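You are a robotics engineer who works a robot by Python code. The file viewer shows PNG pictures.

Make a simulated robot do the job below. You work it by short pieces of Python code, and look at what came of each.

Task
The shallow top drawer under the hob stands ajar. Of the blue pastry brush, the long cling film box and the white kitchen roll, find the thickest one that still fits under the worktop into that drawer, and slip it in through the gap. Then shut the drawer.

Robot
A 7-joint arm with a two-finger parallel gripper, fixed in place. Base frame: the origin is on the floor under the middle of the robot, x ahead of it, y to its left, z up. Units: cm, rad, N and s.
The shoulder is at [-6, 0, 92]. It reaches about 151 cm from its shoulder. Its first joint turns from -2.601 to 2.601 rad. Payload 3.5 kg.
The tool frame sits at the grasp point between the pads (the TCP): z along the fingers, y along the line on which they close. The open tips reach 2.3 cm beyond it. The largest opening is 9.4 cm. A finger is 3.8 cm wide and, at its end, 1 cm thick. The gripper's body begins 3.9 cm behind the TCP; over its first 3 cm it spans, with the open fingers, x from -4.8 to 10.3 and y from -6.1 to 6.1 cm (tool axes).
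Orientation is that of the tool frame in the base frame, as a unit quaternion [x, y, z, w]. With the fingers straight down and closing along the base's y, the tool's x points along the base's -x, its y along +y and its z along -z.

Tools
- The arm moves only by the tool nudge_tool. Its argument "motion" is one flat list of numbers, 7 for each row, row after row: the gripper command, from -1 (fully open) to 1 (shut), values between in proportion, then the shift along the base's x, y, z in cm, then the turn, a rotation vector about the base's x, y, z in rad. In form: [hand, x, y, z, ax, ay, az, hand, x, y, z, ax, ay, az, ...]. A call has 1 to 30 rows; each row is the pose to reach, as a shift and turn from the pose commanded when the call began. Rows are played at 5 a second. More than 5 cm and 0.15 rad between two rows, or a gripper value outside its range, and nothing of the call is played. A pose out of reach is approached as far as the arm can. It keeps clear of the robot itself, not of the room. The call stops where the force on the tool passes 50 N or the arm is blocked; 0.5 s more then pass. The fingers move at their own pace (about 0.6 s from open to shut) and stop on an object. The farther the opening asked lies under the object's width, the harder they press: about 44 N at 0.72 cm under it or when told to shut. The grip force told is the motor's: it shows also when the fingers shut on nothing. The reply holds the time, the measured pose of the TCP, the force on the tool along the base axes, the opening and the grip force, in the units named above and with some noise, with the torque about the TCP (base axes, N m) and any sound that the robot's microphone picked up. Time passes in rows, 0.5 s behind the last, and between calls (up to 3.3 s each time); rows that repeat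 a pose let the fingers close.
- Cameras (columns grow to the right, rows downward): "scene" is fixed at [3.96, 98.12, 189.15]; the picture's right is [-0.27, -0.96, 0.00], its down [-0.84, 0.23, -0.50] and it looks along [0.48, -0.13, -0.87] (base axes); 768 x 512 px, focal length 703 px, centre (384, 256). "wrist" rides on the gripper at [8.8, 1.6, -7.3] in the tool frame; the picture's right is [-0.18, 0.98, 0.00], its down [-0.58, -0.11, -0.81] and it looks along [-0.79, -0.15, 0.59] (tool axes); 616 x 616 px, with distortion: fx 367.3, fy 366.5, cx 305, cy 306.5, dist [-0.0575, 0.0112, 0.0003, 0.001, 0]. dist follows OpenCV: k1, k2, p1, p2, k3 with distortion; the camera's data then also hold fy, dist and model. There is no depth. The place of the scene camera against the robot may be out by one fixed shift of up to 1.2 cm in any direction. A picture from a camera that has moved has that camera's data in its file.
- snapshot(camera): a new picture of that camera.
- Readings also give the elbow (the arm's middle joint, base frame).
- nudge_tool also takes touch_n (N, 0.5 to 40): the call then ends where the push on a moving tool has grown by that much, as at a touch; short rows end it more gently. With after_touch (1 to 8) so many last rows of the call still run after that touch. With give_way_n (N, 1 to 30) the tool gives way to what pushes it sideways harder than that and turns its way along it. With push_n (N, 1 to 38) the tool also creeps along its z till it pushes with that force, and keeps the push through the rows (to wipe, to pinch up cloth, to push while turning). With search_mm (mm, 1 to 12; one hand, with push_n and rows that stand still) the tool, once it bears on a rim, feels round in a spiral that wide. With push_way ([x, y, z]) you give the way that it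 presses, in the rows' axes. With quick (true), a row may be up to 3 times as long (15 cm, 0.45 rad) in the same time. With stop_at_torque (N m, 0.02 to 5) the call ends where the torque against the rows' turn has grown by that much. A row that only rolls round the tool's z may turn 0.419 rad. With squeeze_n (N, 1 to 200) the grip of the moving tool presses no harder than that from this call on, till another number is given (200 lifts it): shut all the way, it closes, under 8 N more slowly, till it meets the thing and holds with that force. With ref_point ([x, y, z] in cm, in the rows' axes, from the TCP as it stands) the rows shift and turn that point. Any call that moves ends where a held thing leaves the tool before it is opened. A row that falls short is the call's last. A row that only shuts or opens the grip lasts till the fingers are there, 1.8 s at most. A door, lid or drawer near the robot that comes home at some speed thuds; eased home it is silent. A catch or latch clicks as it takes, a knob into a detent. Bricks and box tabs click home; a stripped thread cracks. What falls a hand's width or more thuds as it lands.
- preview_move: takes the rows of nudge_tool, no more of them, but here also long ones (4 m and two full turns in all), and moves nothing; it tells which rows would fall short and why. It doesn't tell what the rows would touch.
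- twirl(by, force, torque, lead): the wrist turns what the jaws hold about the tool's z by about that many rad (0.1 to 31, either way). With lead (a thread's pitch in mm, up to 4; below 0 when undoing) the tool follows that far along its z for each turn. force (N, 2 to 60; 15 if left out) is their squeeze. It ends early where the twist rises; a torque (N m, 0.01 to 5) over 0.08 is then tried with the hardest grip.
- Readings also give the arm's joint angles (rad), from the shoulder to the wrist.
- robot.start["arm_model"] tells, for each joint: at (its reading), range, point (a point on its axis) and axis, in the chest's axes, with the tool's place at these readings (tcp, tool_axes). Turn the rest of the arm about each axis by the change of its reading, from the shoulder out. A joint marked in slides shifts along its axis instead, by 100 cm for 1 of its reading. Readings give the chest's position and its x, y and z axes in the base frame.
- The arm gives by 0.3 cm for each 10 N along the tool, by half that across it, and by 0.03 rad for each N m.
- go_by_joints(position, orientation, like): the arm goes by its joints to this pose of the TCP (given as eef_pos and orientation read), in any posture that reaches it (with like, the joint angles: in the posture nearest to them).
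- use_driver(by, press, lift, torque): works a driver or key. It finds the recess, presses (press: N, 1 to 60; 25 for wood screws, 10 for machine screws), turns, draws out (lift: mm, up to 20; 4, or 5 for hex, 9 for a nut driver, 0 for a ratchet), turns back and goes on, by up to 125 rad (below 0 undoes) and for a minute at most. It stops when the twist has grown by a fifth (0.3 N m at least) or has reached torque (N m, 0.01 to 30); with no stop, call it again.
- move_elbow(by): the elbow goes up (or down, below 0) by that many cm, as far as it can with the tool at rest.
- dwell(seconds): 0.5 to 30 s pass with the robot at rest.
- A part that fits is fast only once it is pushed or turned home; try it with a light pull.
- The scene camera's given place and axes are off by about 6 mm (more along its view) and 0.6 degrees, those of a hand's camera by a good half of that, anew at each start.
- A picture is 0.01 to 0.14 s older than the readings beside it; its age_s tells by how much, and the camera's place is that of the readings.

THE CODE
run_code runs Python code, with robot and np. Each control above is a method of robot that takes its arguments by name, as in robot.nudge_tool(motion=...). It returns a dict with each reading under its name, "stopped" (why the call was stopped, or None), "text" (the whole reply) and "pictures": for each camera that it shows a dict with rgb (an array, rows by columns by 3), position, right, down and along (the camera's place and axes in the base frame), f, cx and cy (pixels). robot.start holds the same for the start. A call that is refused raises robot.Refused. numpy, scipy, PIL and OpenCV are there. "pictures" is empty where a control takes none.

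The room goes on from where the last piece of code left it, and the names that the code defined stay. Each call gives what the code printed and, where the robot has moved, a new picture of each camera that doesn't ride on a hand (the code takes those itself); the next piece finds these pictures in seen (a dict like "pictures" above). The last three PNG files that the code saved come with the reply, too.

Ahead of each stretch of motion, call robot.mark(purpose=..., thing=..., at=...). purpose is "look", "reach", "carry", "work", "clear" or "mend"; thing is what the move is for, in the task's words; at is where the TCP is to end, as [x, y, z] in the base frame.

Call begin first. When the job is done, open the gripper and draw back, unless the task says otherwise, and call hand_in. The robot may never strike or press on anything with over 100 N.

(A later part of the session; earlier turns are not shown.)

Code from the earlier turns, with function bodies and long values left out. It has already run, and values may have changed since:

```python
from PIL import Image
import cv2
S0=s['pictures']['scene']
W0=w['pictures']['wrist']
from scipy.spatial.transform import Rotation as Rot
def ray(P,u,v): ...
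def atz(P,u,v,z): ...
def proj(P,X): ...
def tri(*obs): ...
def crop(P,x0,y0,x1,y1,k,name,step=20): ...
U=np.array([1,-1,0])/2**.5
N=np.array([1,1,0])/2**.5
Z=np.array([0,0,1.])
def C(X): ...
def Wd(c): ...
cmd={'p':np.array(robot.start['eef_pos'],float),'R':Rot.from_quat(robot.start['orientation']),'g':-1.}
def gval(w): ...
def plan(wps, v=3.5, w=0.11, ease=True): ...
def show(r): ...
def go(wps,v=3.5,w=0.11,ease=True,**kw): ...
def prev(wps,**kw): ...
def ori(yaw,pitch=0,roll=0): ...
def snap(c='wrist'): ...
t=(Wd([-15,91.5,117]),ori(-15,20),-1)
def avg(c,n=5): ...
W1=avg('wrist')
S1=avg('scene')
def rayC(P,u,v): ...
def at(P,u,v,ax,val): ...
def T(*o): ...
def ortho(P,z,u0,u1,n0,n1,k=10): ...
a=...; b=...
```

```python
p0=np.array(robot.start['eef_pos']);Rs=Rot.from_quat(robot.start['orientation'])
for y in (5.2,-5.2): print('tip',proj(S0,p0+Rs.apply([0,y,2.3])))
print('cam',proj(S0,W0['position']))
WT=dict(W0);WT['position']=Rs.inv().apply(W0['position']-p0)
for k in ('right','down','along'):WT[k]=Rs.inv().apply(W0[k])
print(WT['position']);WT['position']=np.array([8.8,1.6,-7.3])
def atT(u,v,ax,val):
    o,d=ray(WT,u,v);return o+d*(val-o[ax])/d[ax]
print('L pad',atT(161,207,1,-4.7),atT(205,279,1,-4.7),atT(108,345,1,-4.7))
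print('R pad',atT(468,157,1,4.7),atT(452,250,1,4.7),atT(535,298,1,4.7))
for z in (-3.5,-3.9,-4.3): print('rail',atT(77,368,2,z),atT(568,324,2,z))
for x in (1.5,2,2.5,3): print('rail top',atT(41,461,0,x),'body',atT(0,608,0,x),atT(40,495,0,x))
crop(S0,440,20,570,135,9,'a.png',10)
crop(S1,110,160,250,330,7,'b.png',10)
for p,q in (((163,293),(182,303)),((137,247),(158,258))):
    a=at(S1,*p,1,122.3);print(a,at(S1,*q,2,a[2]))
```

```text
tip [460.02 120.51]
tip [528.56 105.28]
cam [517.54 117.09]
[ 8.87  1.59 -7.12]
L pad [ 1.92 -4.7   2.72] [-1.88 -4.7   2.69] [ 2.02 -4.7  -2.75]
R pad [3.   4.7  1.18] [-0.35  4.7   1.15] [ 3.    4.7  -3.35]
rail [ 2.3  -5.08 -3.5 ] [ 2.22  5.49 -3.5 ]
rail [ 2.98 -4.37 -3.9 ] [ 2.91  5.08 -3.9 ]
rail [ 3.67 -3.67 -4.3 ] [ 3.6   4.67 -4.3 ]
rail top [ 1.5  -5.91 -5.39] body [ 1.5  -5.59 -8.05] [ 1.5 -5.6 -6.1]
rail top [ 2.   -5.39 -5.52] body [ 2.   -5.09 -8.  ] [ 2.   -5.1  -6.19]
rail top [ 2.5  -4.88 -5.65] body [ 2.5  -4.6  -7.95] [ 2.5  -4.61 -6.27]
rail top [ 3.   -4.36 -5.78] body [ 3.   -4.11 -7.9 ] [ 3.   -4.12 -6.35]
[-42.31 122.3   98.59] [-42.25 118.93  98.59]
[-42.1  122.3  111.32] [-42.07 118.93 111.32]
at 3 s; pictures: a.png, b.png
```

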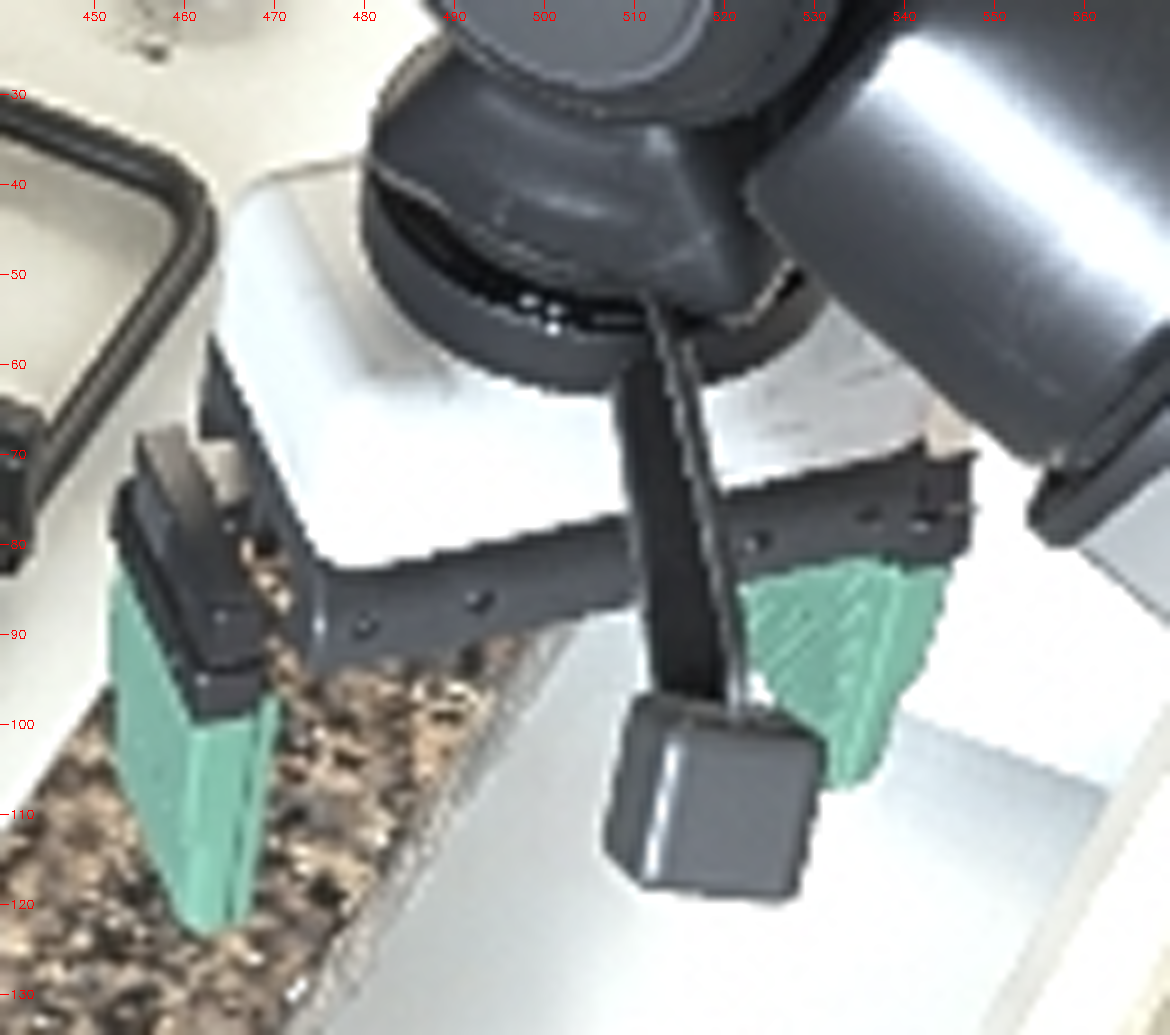

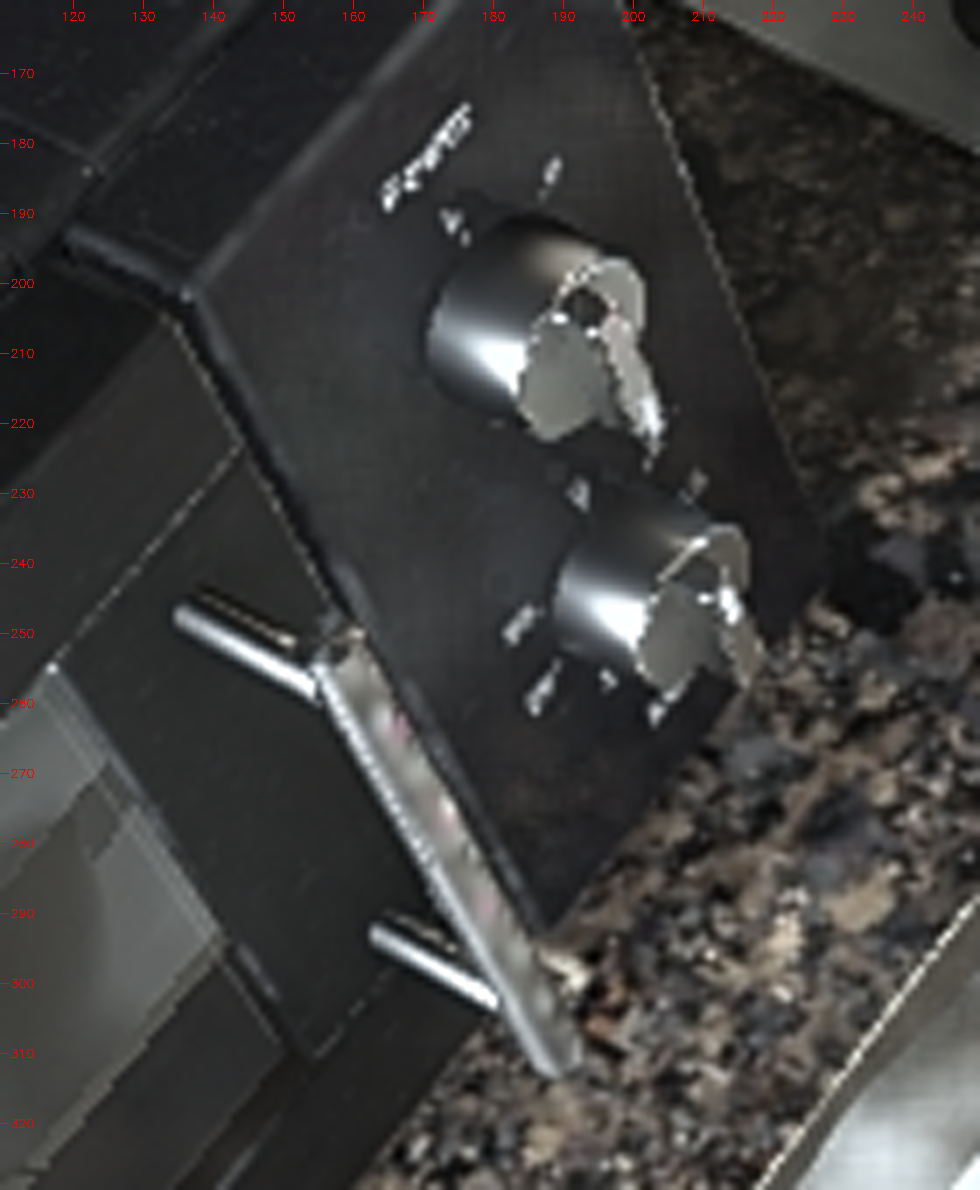

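```python
wps=[(Wd([-29,97,114]),ori(-33,8),gval(8.8)),(Wd([-36.8,107.5,106]),ori(-46,0),gval(8.2))]
prev(wps)
robot.mark(purpose='reach',thing='long cling film box',at=list(map(float,wps[-1][0])))
r=go(wps)
W2=avg('wrist',3); S2=avg('scene',2); Image.fromarray(W2['rgb']).resize((1232,1232),Image.LANCZOS).save('w2.png')
```

```text
11 every row is in reach
stop None C [-36.8  107.33 106.02] F [-0.7, 0.0, 0.2] T [-0.01, 0.01, -0.03] w 8.29 0.1 q [-1.068, 1.836, 0.293, 0.37, -0.003, -1.838, 1.869]
at 5 s; pictures: scene, w2.png
```

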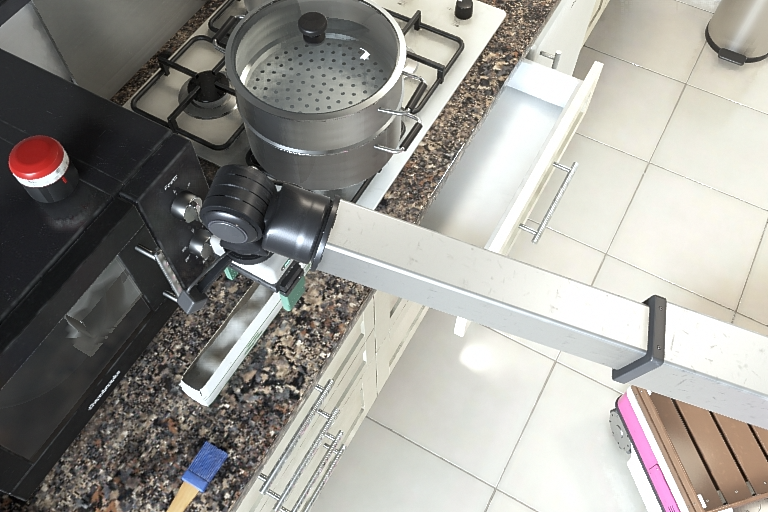

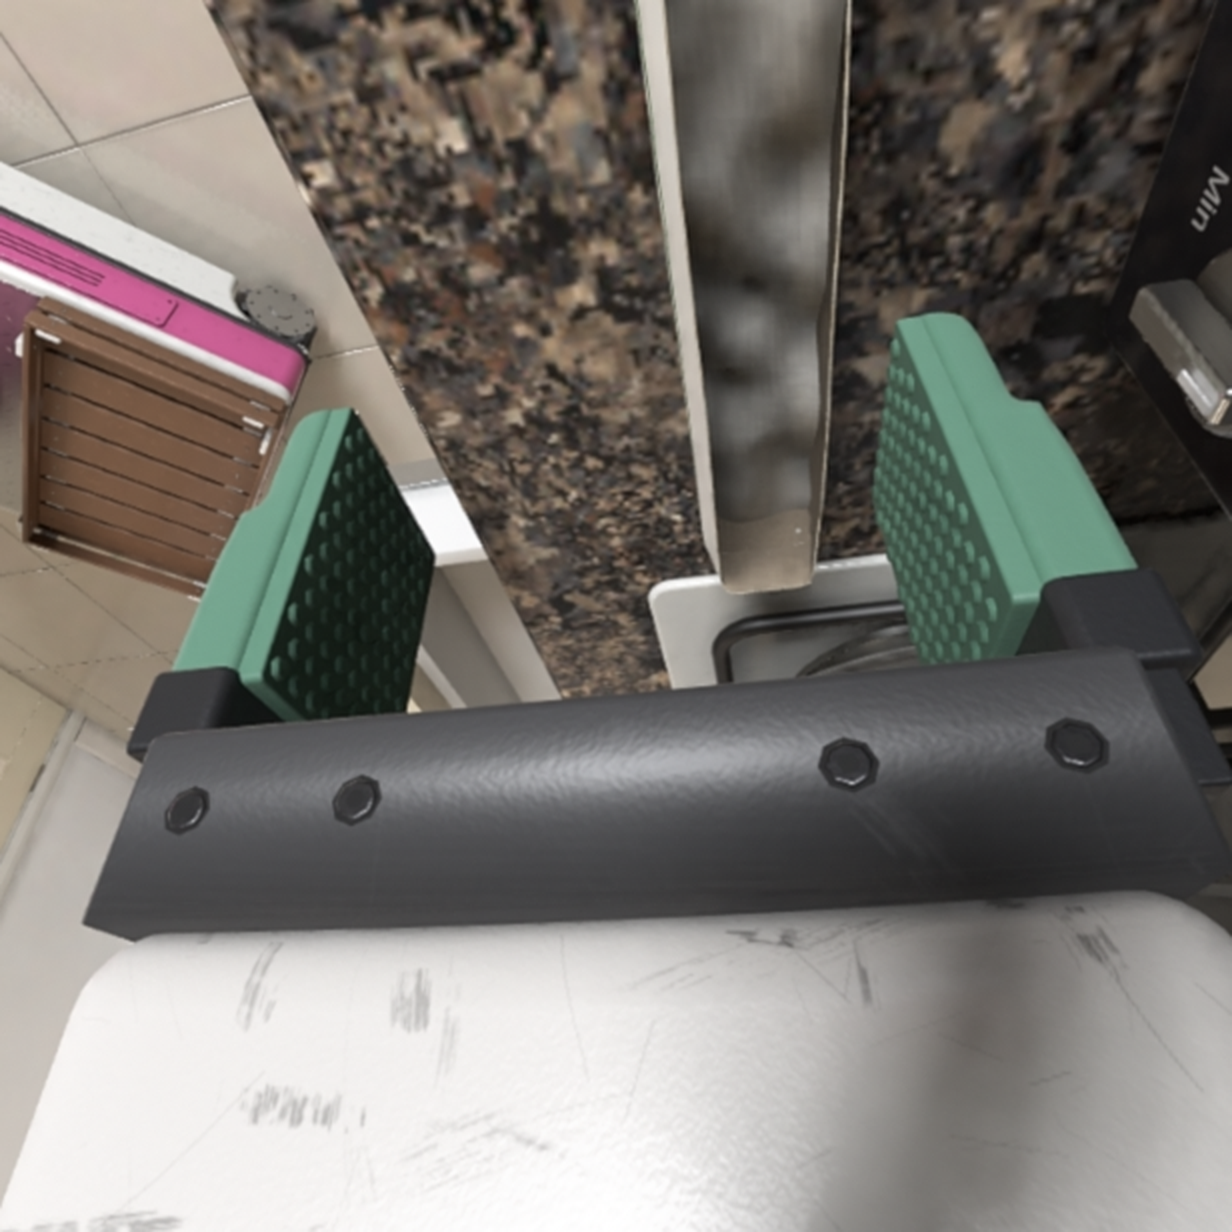

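```python
print(C(W2['position']))
for z in (89,90,90.5,91,92):
    out=[]
    for (u0,u1,n0,n1) in ((-38,-30,100,106),(-30,-20,100,106),(-38,-32,114,120)):
        a=cv2.cvtColor(ortho(W2,z,u0,u1,n0,n1),cv2.COLOR_RGB2GRAY)
        b=cv2.cvtColor(ortho(S1,z,u0-3,u1+3,n0-3,n1+3),cv2.COLOR_RGB2GRAY)
        m=cv2.matchTemplate(b,a,cv2.TM_CCOEFF_NORMED);_,mx,_,l=cv2.minMaxLoc(m);out.append((round(mx,2),(l[0]-30)/10,-(l[1]-30)/10))
    print(z,out,at(W2,104,0,2,z),at(W2,280,348,2,z))
crop(W2,300,200,450,330,8,'a.png',10)
print(T((S1,301.5,223),(W2,405,291)),T((S1,318,230),(W2,362,294)))
Image.fromarray(np.vstack([ortho(W2,94.5,-55,-15,102,118,25),ortho(S1,94.5,-55,-15,102,118,25)])).save('b.png')
```

```text
[-45.36 109.16 113.34]
89 [(0.78, 1.0, 1.5), (0.66, 0.5, 1.5), (0.54, 1.1, 0.7)] [-42.18  97.42  89.  ] [-3.79 97.18 89.  ]
90 [(0.91, 1.1, 0.9), (0.83, 0.8, 0.9), (0.65, 1.1, 0.5)] [-42.31  97.91  90.  ] [-5.5  97.68 90.  ]
90.5 [(0.95, 1.2, 0.6), (0.92, 1.1, 0.7), (0.72, 1.2, 0.5)] [-42.37  98.15  90.5 ] [-6.35 97.92 90.5 ]
91 [(0.94, 1.3, 0.4), (0.96, 1.3, 0.4), (0.75, 1.3, 0.4)] [-42.44  98.39  91.  ] [-7.2  98.17 91.  ]
92 [(0.84, 1.4, -0.2), (0.8, 1.8, -0.2), (0.75, 1.4, 0.3)] [-42.57  98.87  92.  ] [-8.91 98.66 92.  ]
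(array([-20.89, 112.61,  95.06]), [0.26, 0.26]) (array([-20.97, 109.35,  95.15]), [0.53, 0.53])
at 5 s; pictures: a.png, b.png
```

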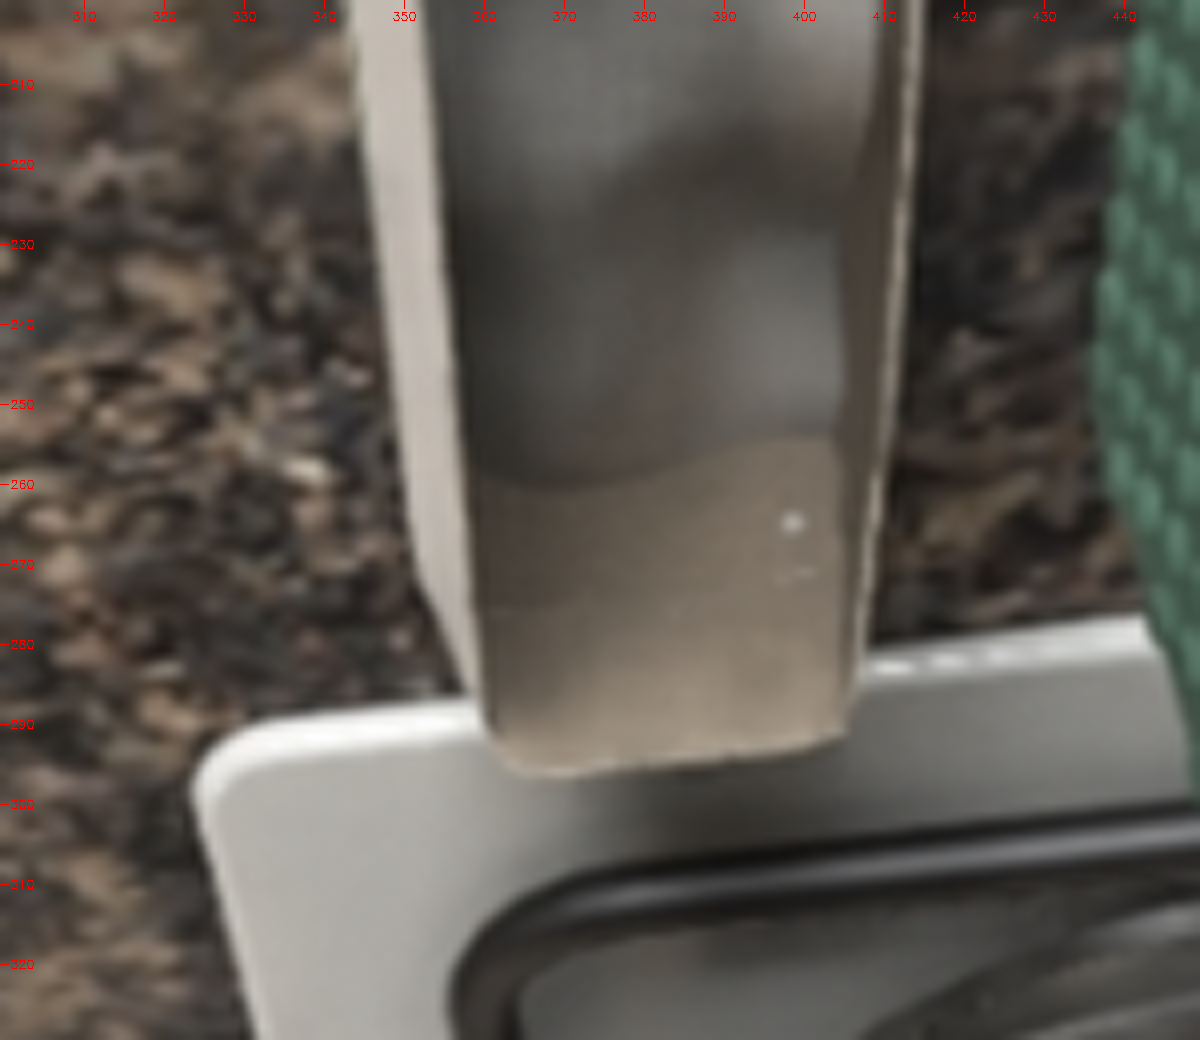

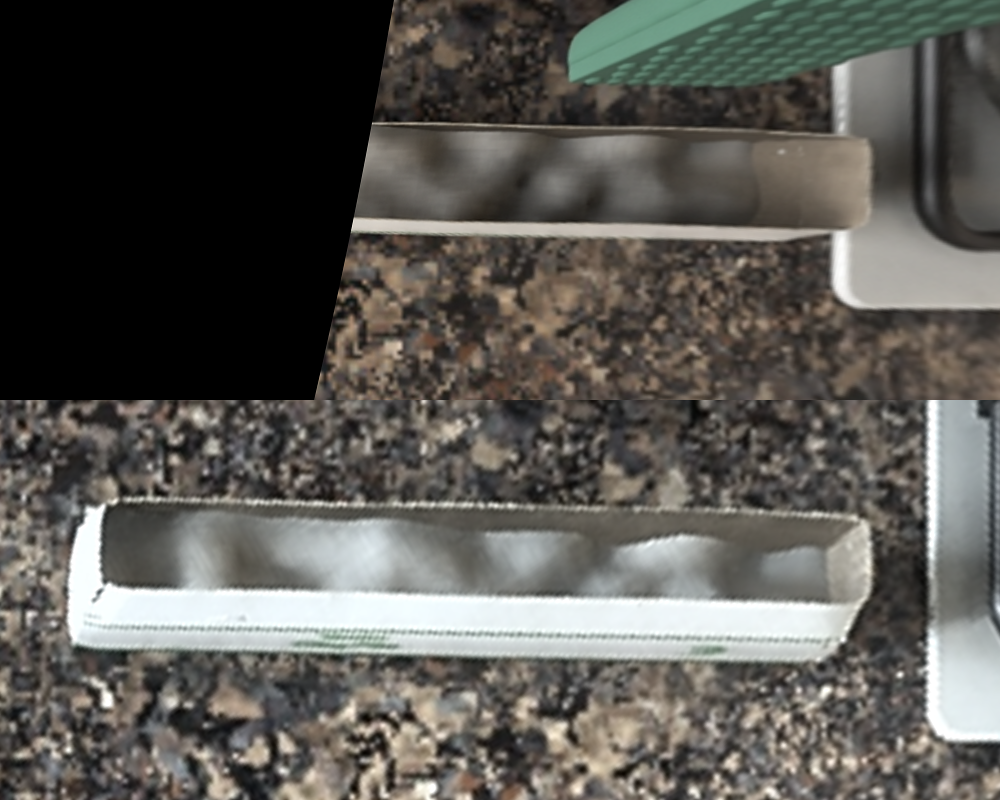

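```python
Sc=dict(S1);Sc['position']=S1['position']-Wd([1.3,.4,0])
print('top corners',T((Sc,301.5,223),(W2,405,291)),T((Sc,318,230),(W2,362,294)))
def line_nz(P,u,v):
    o,d=rayC(P,u,v);return o[1:],d[1:]
def X2(a,b):
    o1,d1=line_nz(*a);o2,d2=line_nz(*b);s=np.linalg.solve(np.stack([d1,-d2],1),o2-o1);return o1+s[0]*d1
def op(P,x,y): return (P,*proj(W2 if P is W2 else S1,Wd([-55+x/25,118-y/25,94.5])))
print('far rim',X2(op(W2,450,124),op(Sc,460,104)),'near rim',X2(op(W2,450,220),op(Sc,460,194)))
print('green line/outer',X2(op(W2,450,234),op(Sc,460,231)),'bottom',at(*op(Sc,460,256),2,91))
print('drawer near wall top inner',[ (at(W2,230,281,2,z),at(Sc,432,267,2,z)) for z in (84,85,86)])
for z in (86,87,88): print(z,'panel',at(W0,224,0,2,z),at(W0,195,0,2,z),at(W1,167,100,2,z),at(W1,150.5,100,2,z),at(Sc,594.5,61,2,z),at(Sc,603,64,2,z),at(Sc,459,304,2,z))
print('panel inner top',X2((W2,208,334),(W1,167,100)),X2((W2,224,355),(W0,224,0)))
crop(W2,180,210,300,370,7,'a.png',10)
crop(S2,470,0,630,180,7,'b.png',10)
```

```text
top corners (array([-22.51, 112.13,  96.05]), [0.08, 0.08]) (array([-22.38, 109.05,  95.9 ]), [0.12, 0.12])
far rim [112.69  96.22] near rim [109.2   96.11]
green line/outer [108.62  93.83] bottom [-36.79 108.68  91.  ]
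drawer near wall top inner [(array([-12.86,  92.91,  84.  ]), array([-13.28,  93.03,  84.  ])), (array([-13.97,  93.47,  85.  ]), array([-13.8 ,  92.83,  85.  ])), (array([-15.07,  94.02,  86.  ]), array([-14.32,  92.63,  86.  ]))]
86 panel [ 2.93 85.61 86.  ] [ 4.18 83.72 86.  ] [ 9.61 85.76 86.  ] [10.07 84.   86.  ] [43.64 85.89 86.  ] [43.69 84.11 86.  ] [-18.27  85.64  86.  ]
87 panel [ 2.64 85.63 87.  ] [ 3.86 83.79 87.  ] [ 8.62 85.81 87.  ] [ 9.06 84.1  87.  ] [42.56 85.75 87.  ] [42.61 83.99 87.  ] [-18.75  85.5   87.  ]
88 panel [ 2.36 85.65 88.  ] [ 3.54 83.86 88.  ] [ 7.63 85.86 88.  ] [ 8.06 84.19 88.  ] [41.48 85.61 88.  ] [41.53 83.87 88.  ] [-19.23  85.37  88.  ]
panel inner top [85.71 84.84] [85.59 84.84]
at 5 s; pictures: a.png, b.png
```

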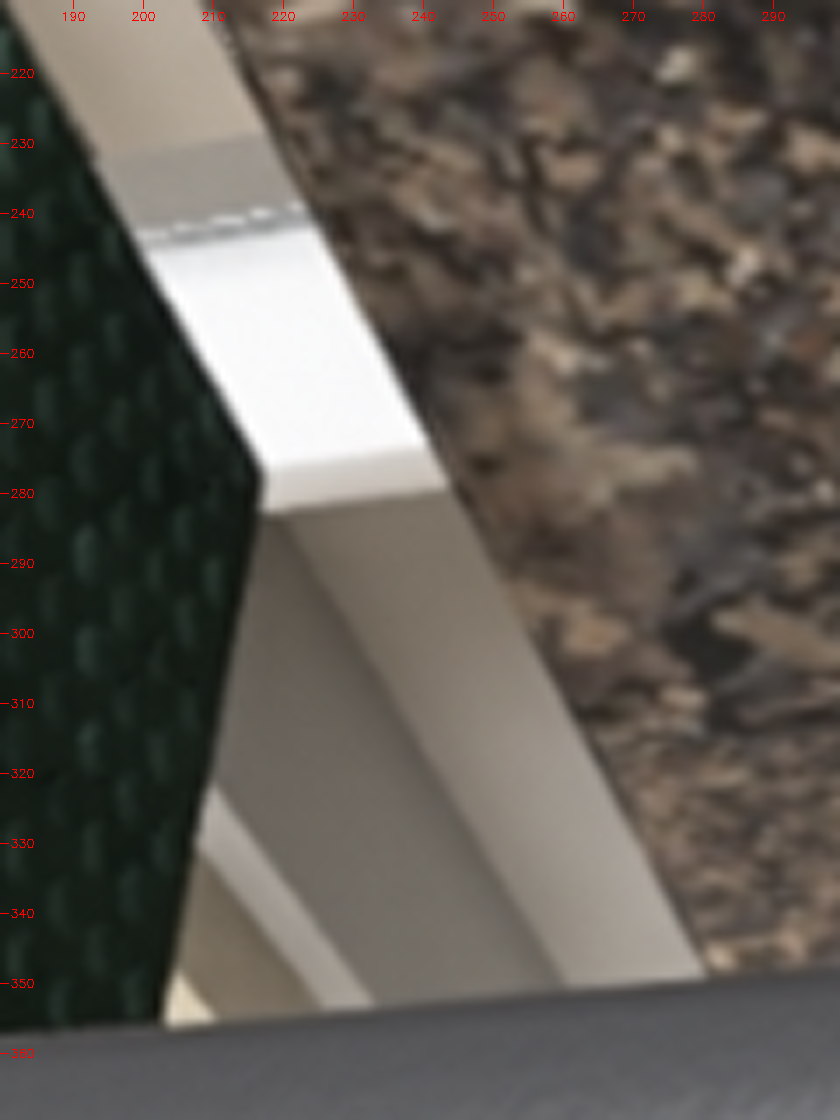

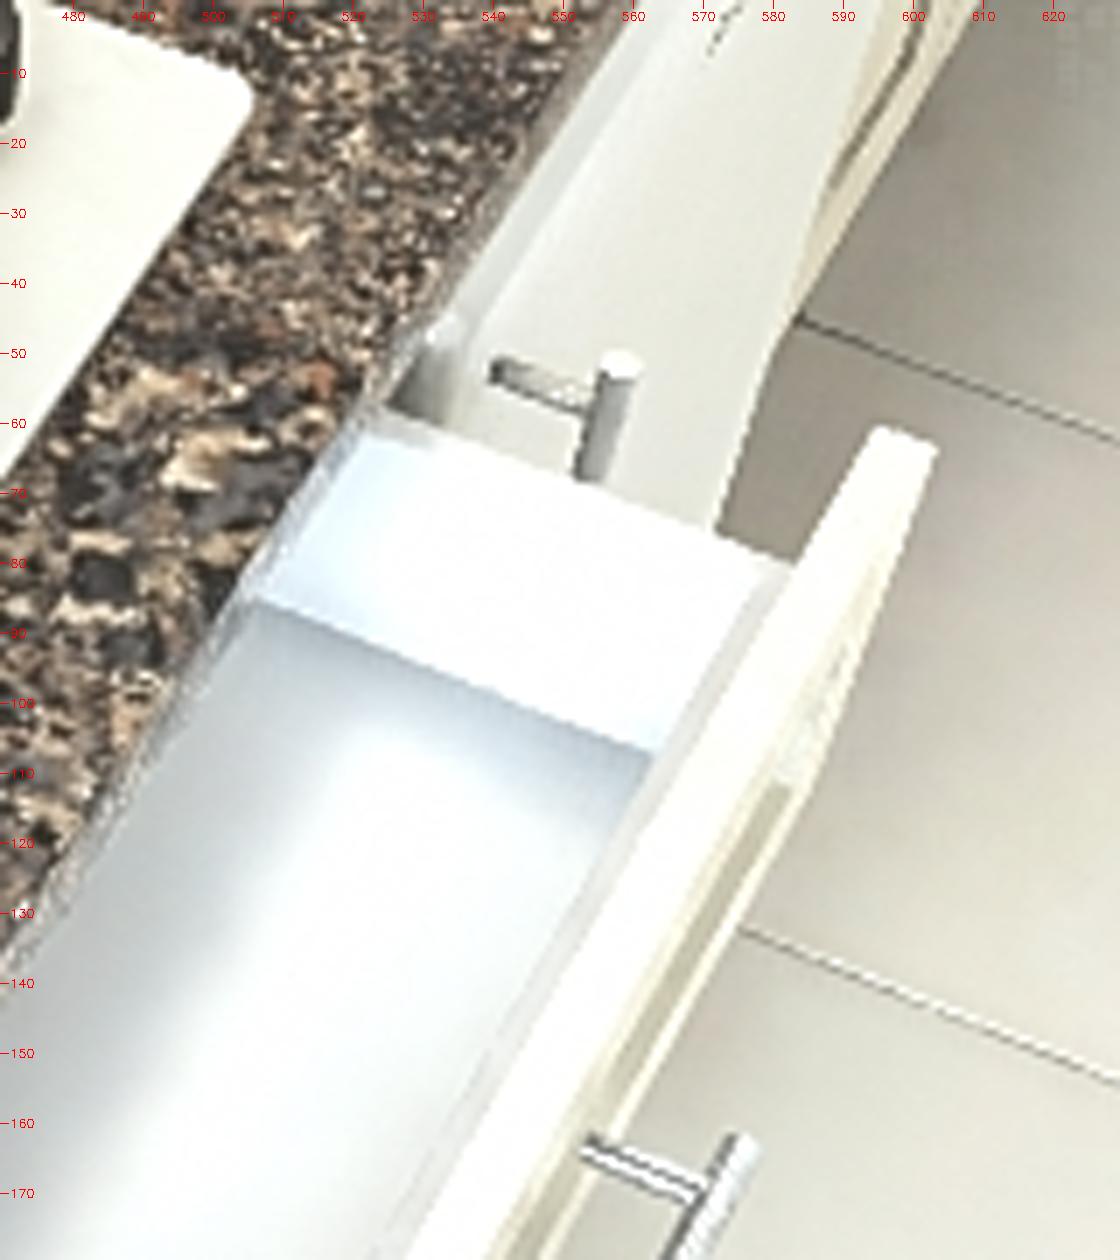

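```python
print('floor',at(W2,220,283.5,1,87.2),at(W2,261,350,1,87.2))
print('inner top',at(W2,211,323,1,87.2),at(W2,233,352.5,1,87.2))
print('panel top',at(W2,208,352.5,1,85.7))
print('far wall',[ (at(Sc,535,97,2,z),at(W1,215,183.5,2,z)) for z in (76,77,78)])
print('worktop upper',at(W0,345,125,2,91),at(W0,285,202,2,91),at(W1,306,80,2,91),at(Sc,455,156,2,91))
print('worktop lower',at(W0,345,107,1,98.2),at(W0,275,200,1,98.2),at(W1,280,108,1,98.2),at(W1,259,170,1,98.2),at(Sc,559,0,1,98.2))
a=at(W1,337,288,2,91);b=at(W1,381,288,2,91);print('roll',a,b,np.linalg.norm(a-b))
print('handle',at(Sc,575.5,163,2,81),at(Sc,534,241,2,81),'front bottom',at(Sc,462,336,1,83.8))
```

```text
floor [-4.69 87.2  76.86] [17.03 87.2  76.83]
inner top [-5.27 87.2  84.64] [ 3.57 87.2  84.66]
panel top [-1.87 85.7  87.43]
far wall [(array([38.34, 94.53, 76.  ]), array([38.06, 94.42, 76.  ])), (array([37.4 , 94.33, 77.  ]), array([36.65, 94.26, 77.  ])), (array([36.46, 94.12, 78.  ]), array([35.25, 94.11, 78.  ]))]
worktop upper [ 3.72 97.94 91.  ] [13.43 98.02 91.  ] [-1.11 98.26 91.  ] [ 4.77 98.3  91.  ]
worktop lower [ 3.67 98.2  87.47] [16.05 98.2  87.71] [ 6.74 98.2  86.69] [17.45 98.2  87.41] [53.52 98.2  88.69]
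roll [ 52.42 125.9   91.  ] [ 50.52 137.36  91.  ] 11.612724517135051
handle [21.97 80.12 81.  ] [ 1.97 80.13 81.  ] front bottom [-18.71  83.8   75.9 ]
at 5 s; pictures: none, as the robot has not moved
```

```python
wps=[(Wd([-37.1,110.2,100.8]),ori(-46.2),gval(7.4)),(Wd([-37.2,110.55,95.4]),ori(-46.2),gval(7.2))]
robot.mark(purpose='reach',thing='long cling film box',at=list(map(float,wps[-1][0])))
r=go(wps,v=2.0)
W3=avg('wrist',2); Image.fromarray(W3['rgb']).resize((1232,1232),Image.LANCZOS).save('w3.png')
```

```text
stop None C [-37.05 110.52  95.57] F [0.7, -0.1, -0.1] T [-0.02, 0.01, 0.02] w 7.27 0.0 q [-1.063, 1.745, 0.298, 0.372, 0.003, -1.747, 1.874]
at 8 s; pictures: scene, w3.png
```

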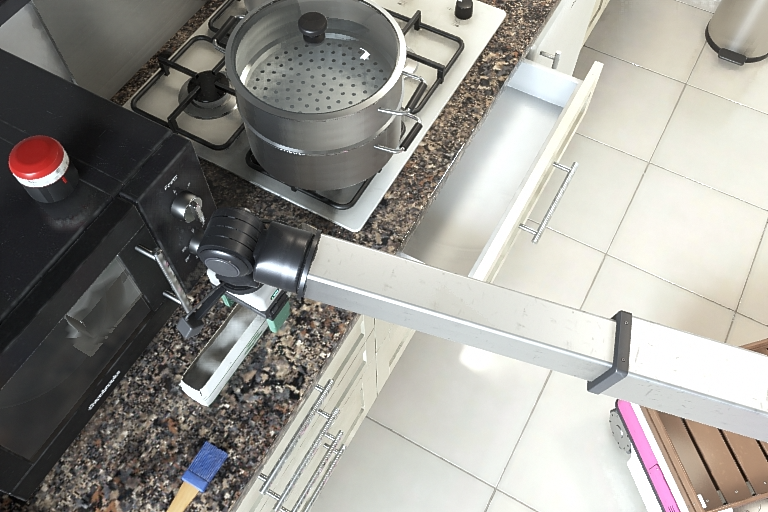

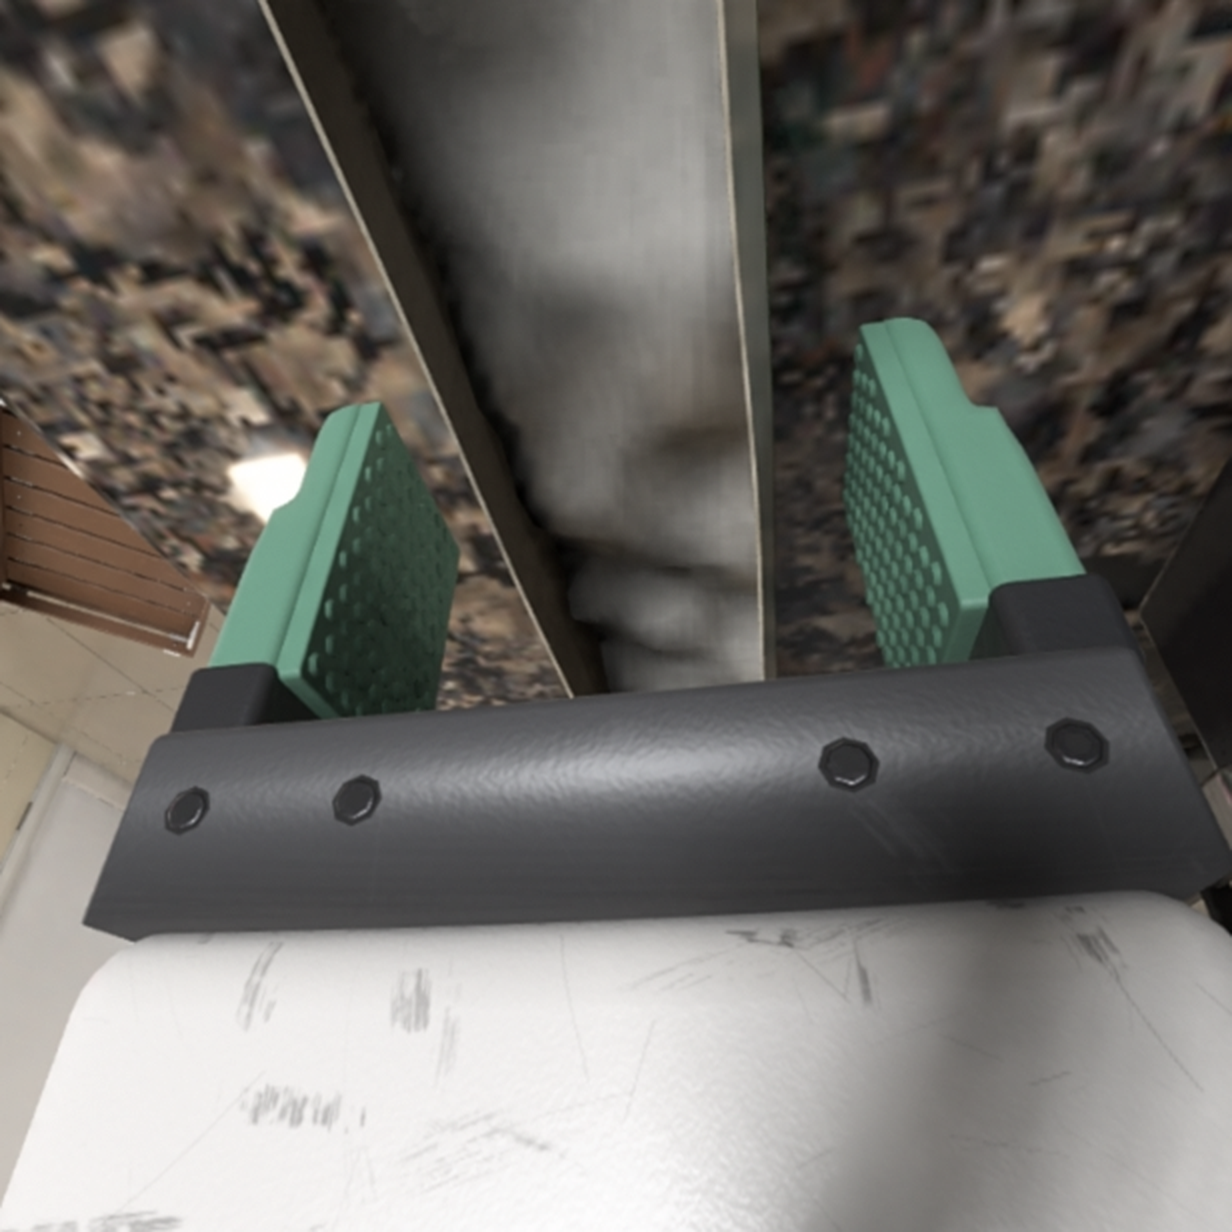

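```python
print(X2((W3,200,156),(W2,336,50)),X2((W3,370,156),(W2,422,50)))
r=robot.nudge_tool(motion=[1,0,0,0,0,0,0],squeeze_n=16);cmd['g']=1.;show(r)
W4=avg('wrist',2); Image.fromarray(W4['rgb']).resize((1232,1232),Image.LANCZOS).save('w4.png')
```

```text
[109.23  95.77] [112.68  96.32]
stop None C [-37.05 110.48  95.53] F [-0.6, 0.3, 0.0] T [-0.05, -0.04, 0.0] w 4.79 13.8 q [-1.063, 1.745, 0.298, 0.372, 0.0, -1.747, 1.873]
at 10 s; pictures: scene, w4.png
```

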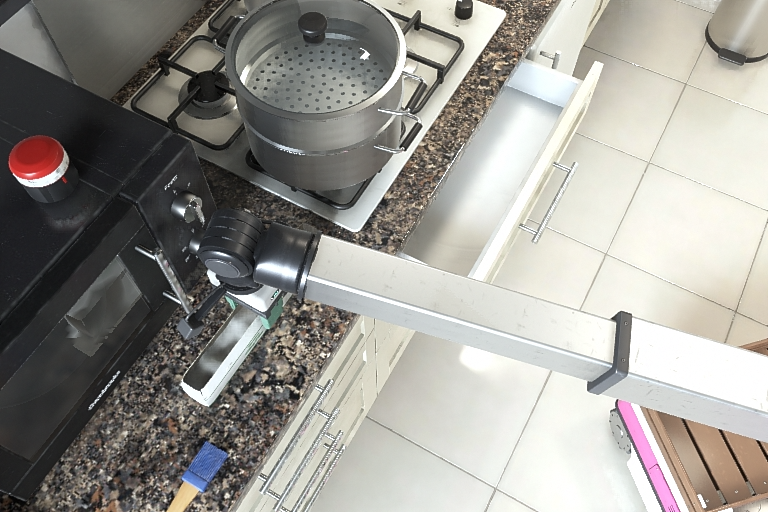

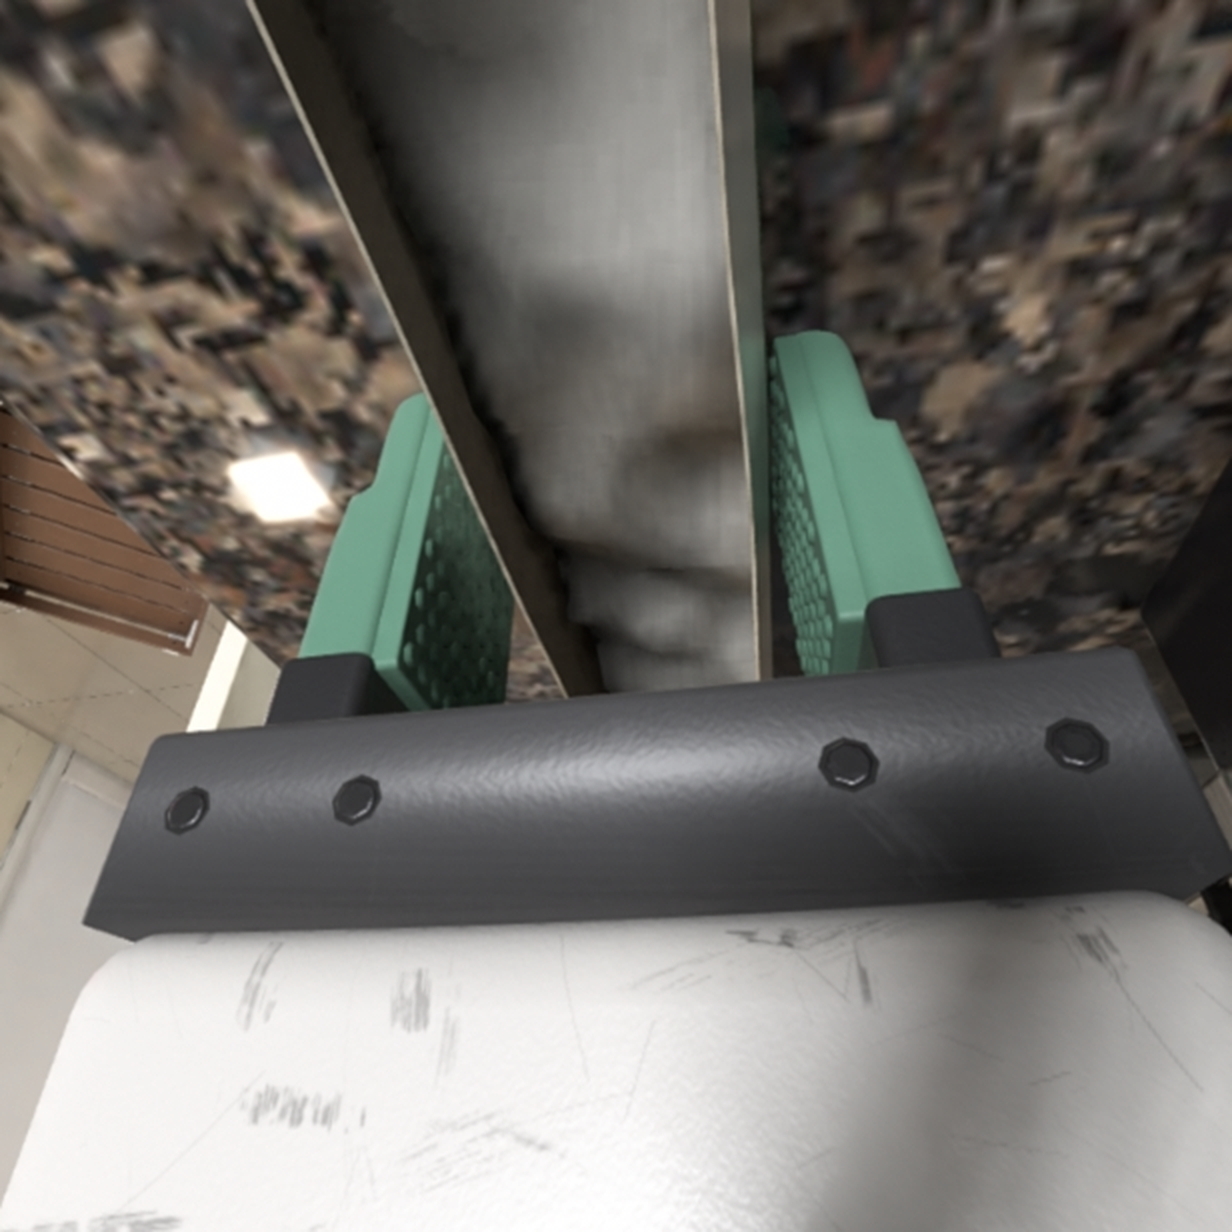

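```python
robot.mark(purpose='carry',thing='long cling film box',at=list(map(float,Wd([9,92.2,81.4]))))
r=go([(Wd([-37.2,110.2,97.6]),ori(-46.2),1),(Wd([-36.5,106,100.5]),ori(-46),1)],v=2.0,squeeze_n=20)
W5=avg('wrist',2); Image.fromarray(np.hstack([W4['rgb'],W5['rgb']])).save('w5.png')
```

```text
stop None C [-36.37 105.9  100.44] F [0.0, 0.3, -1.7] T [0.0, 0.0, 0.02] w 4.78 21.5 q [-1.068, 1.794, 0.283, 0.354, -0.002, -1.796, 1.878]
at 12 s; pictures: scene, w5.png
```

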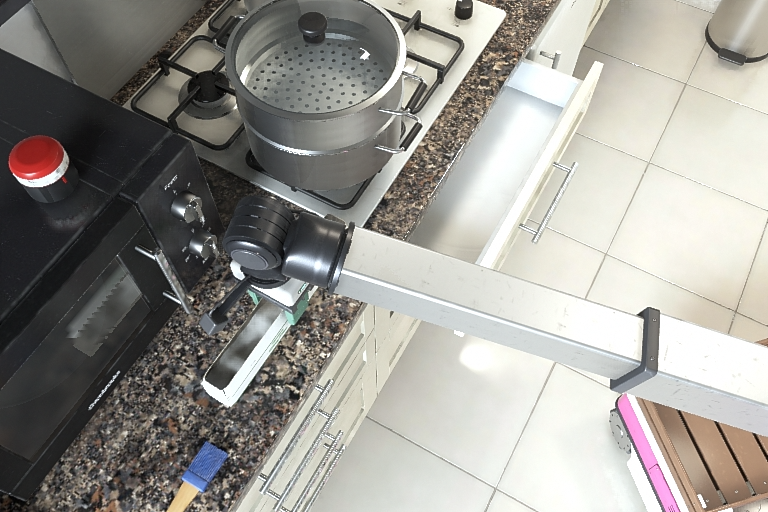

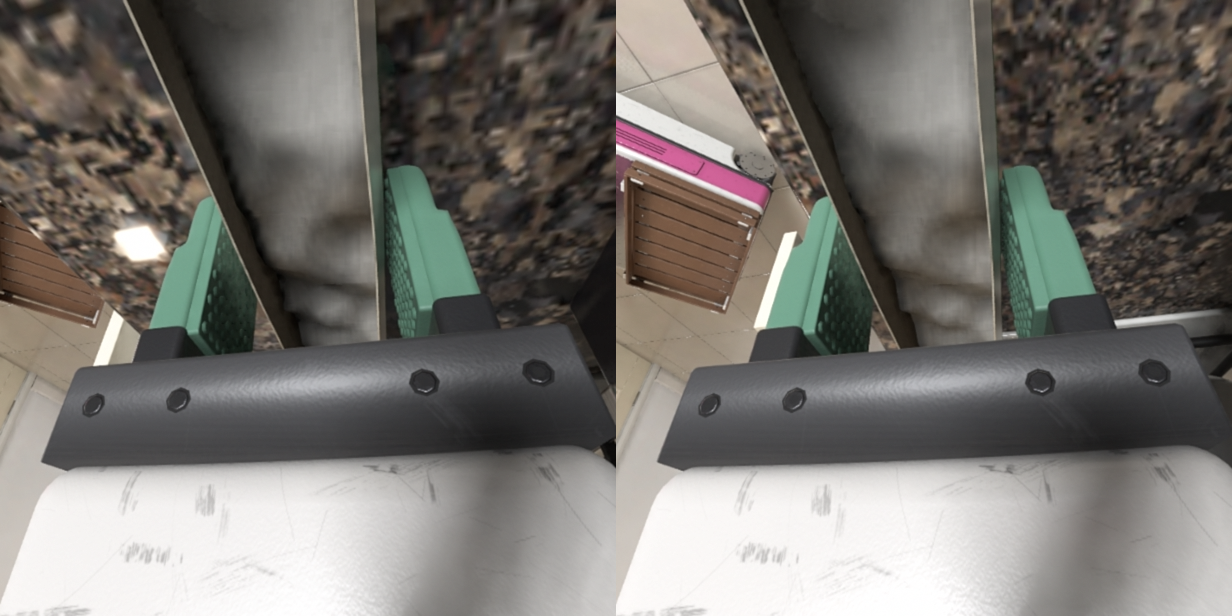

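```python
wps=[(Wd([-31,97.5,100.8]),ori(-45.7),1),(Wd([-17,92.6,99.5]),ori(-45.3),1),(Wd([2,92,96.5]),ori(-45.1),1),(Wd([10,91.9,92.5]),ori(-45.1),1)]
prev(wps)
r=go(wps,v=3.5)
W6=avg('wrist',3);S6=avg('scene',2); Image.fromarray(W6['rgb']).resize((1232,1232),Image.LANCZOS).save('w6.png')
crop(S6,380,50,620,300,5,'a.png')
```

```text
18 every row is in reach
stop None C [10.1  91.6  92.53] F [0.3, -0.5, -1.6] T [-0.01, -0.02, 0.01] w 4.78 22.1 q [-0.635, 1.752, 0.192, 0.255, -0.002, -1.754, 1.428]
at 16 s; pictures: scene, w6.png, a.png
```

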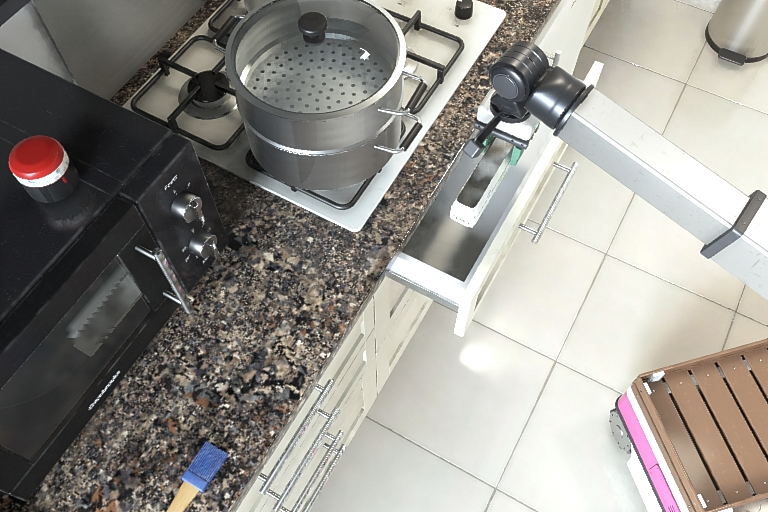

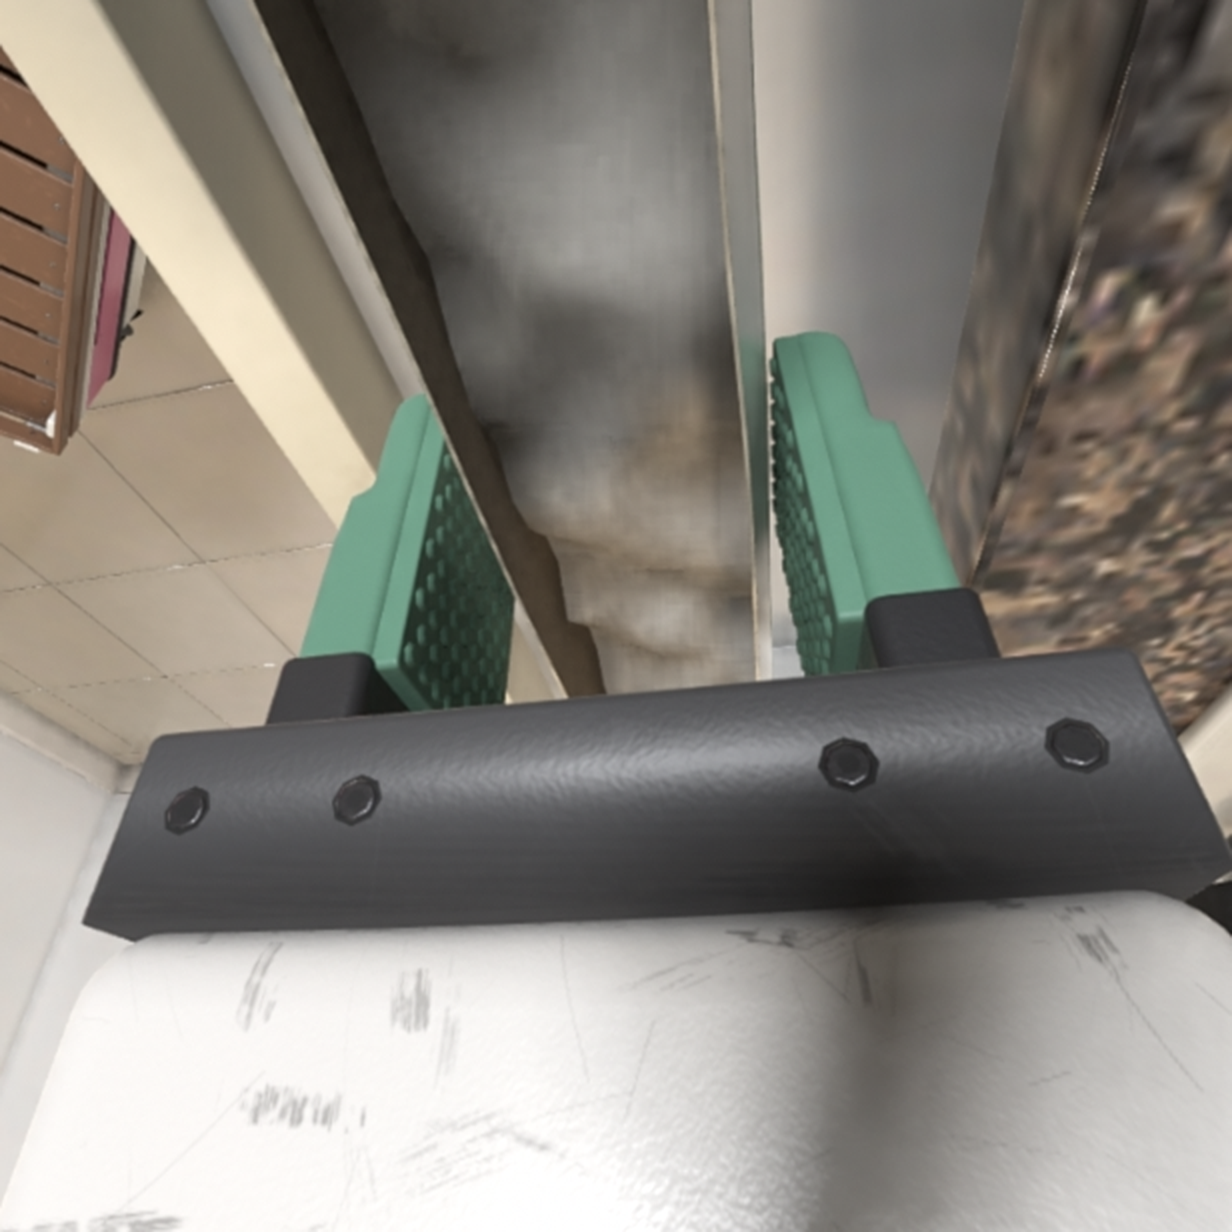

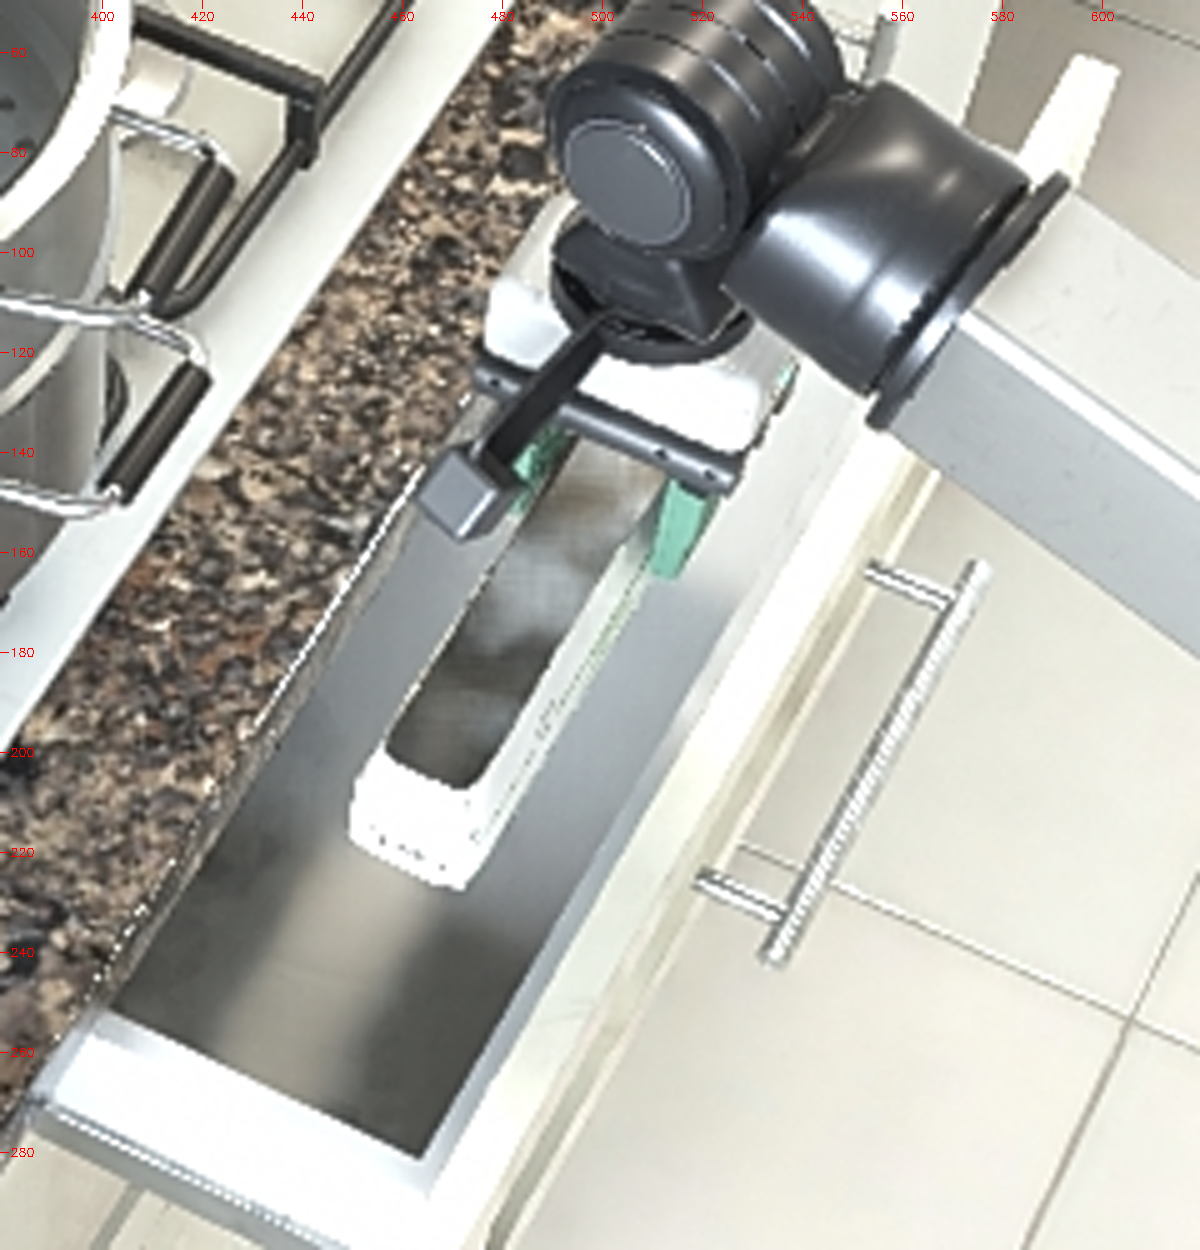

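```python
print(C(W6['position']))
print('worktop top',at(W6,566,30,2,91),at(W6,490,285,2,91),'lower',at(W6,511,10,1,98.1),at(W6,466,240,1,98.1))
print('panel top',at(W6,36,0,2,87.5),at(W6,180,228,2,87.5),'inner wall/panel',at(W6,102,0,2,84.7))
```

```text
[ 1.47 93.35 99.75]
worktop top [ 4.86 98.1  91.  ] [13.25 98.2  91.  ] lower [ 5.28 98.1  88.04] [13.66 98.1  88.12]
panel top [ 2.69 85.65 87.5 ] [11.16 85.83 87.5 ] inner wall/panel [ 3.47 86.07 84.7 ]
at 16 s; pictures: none, as the robot has not moved
```

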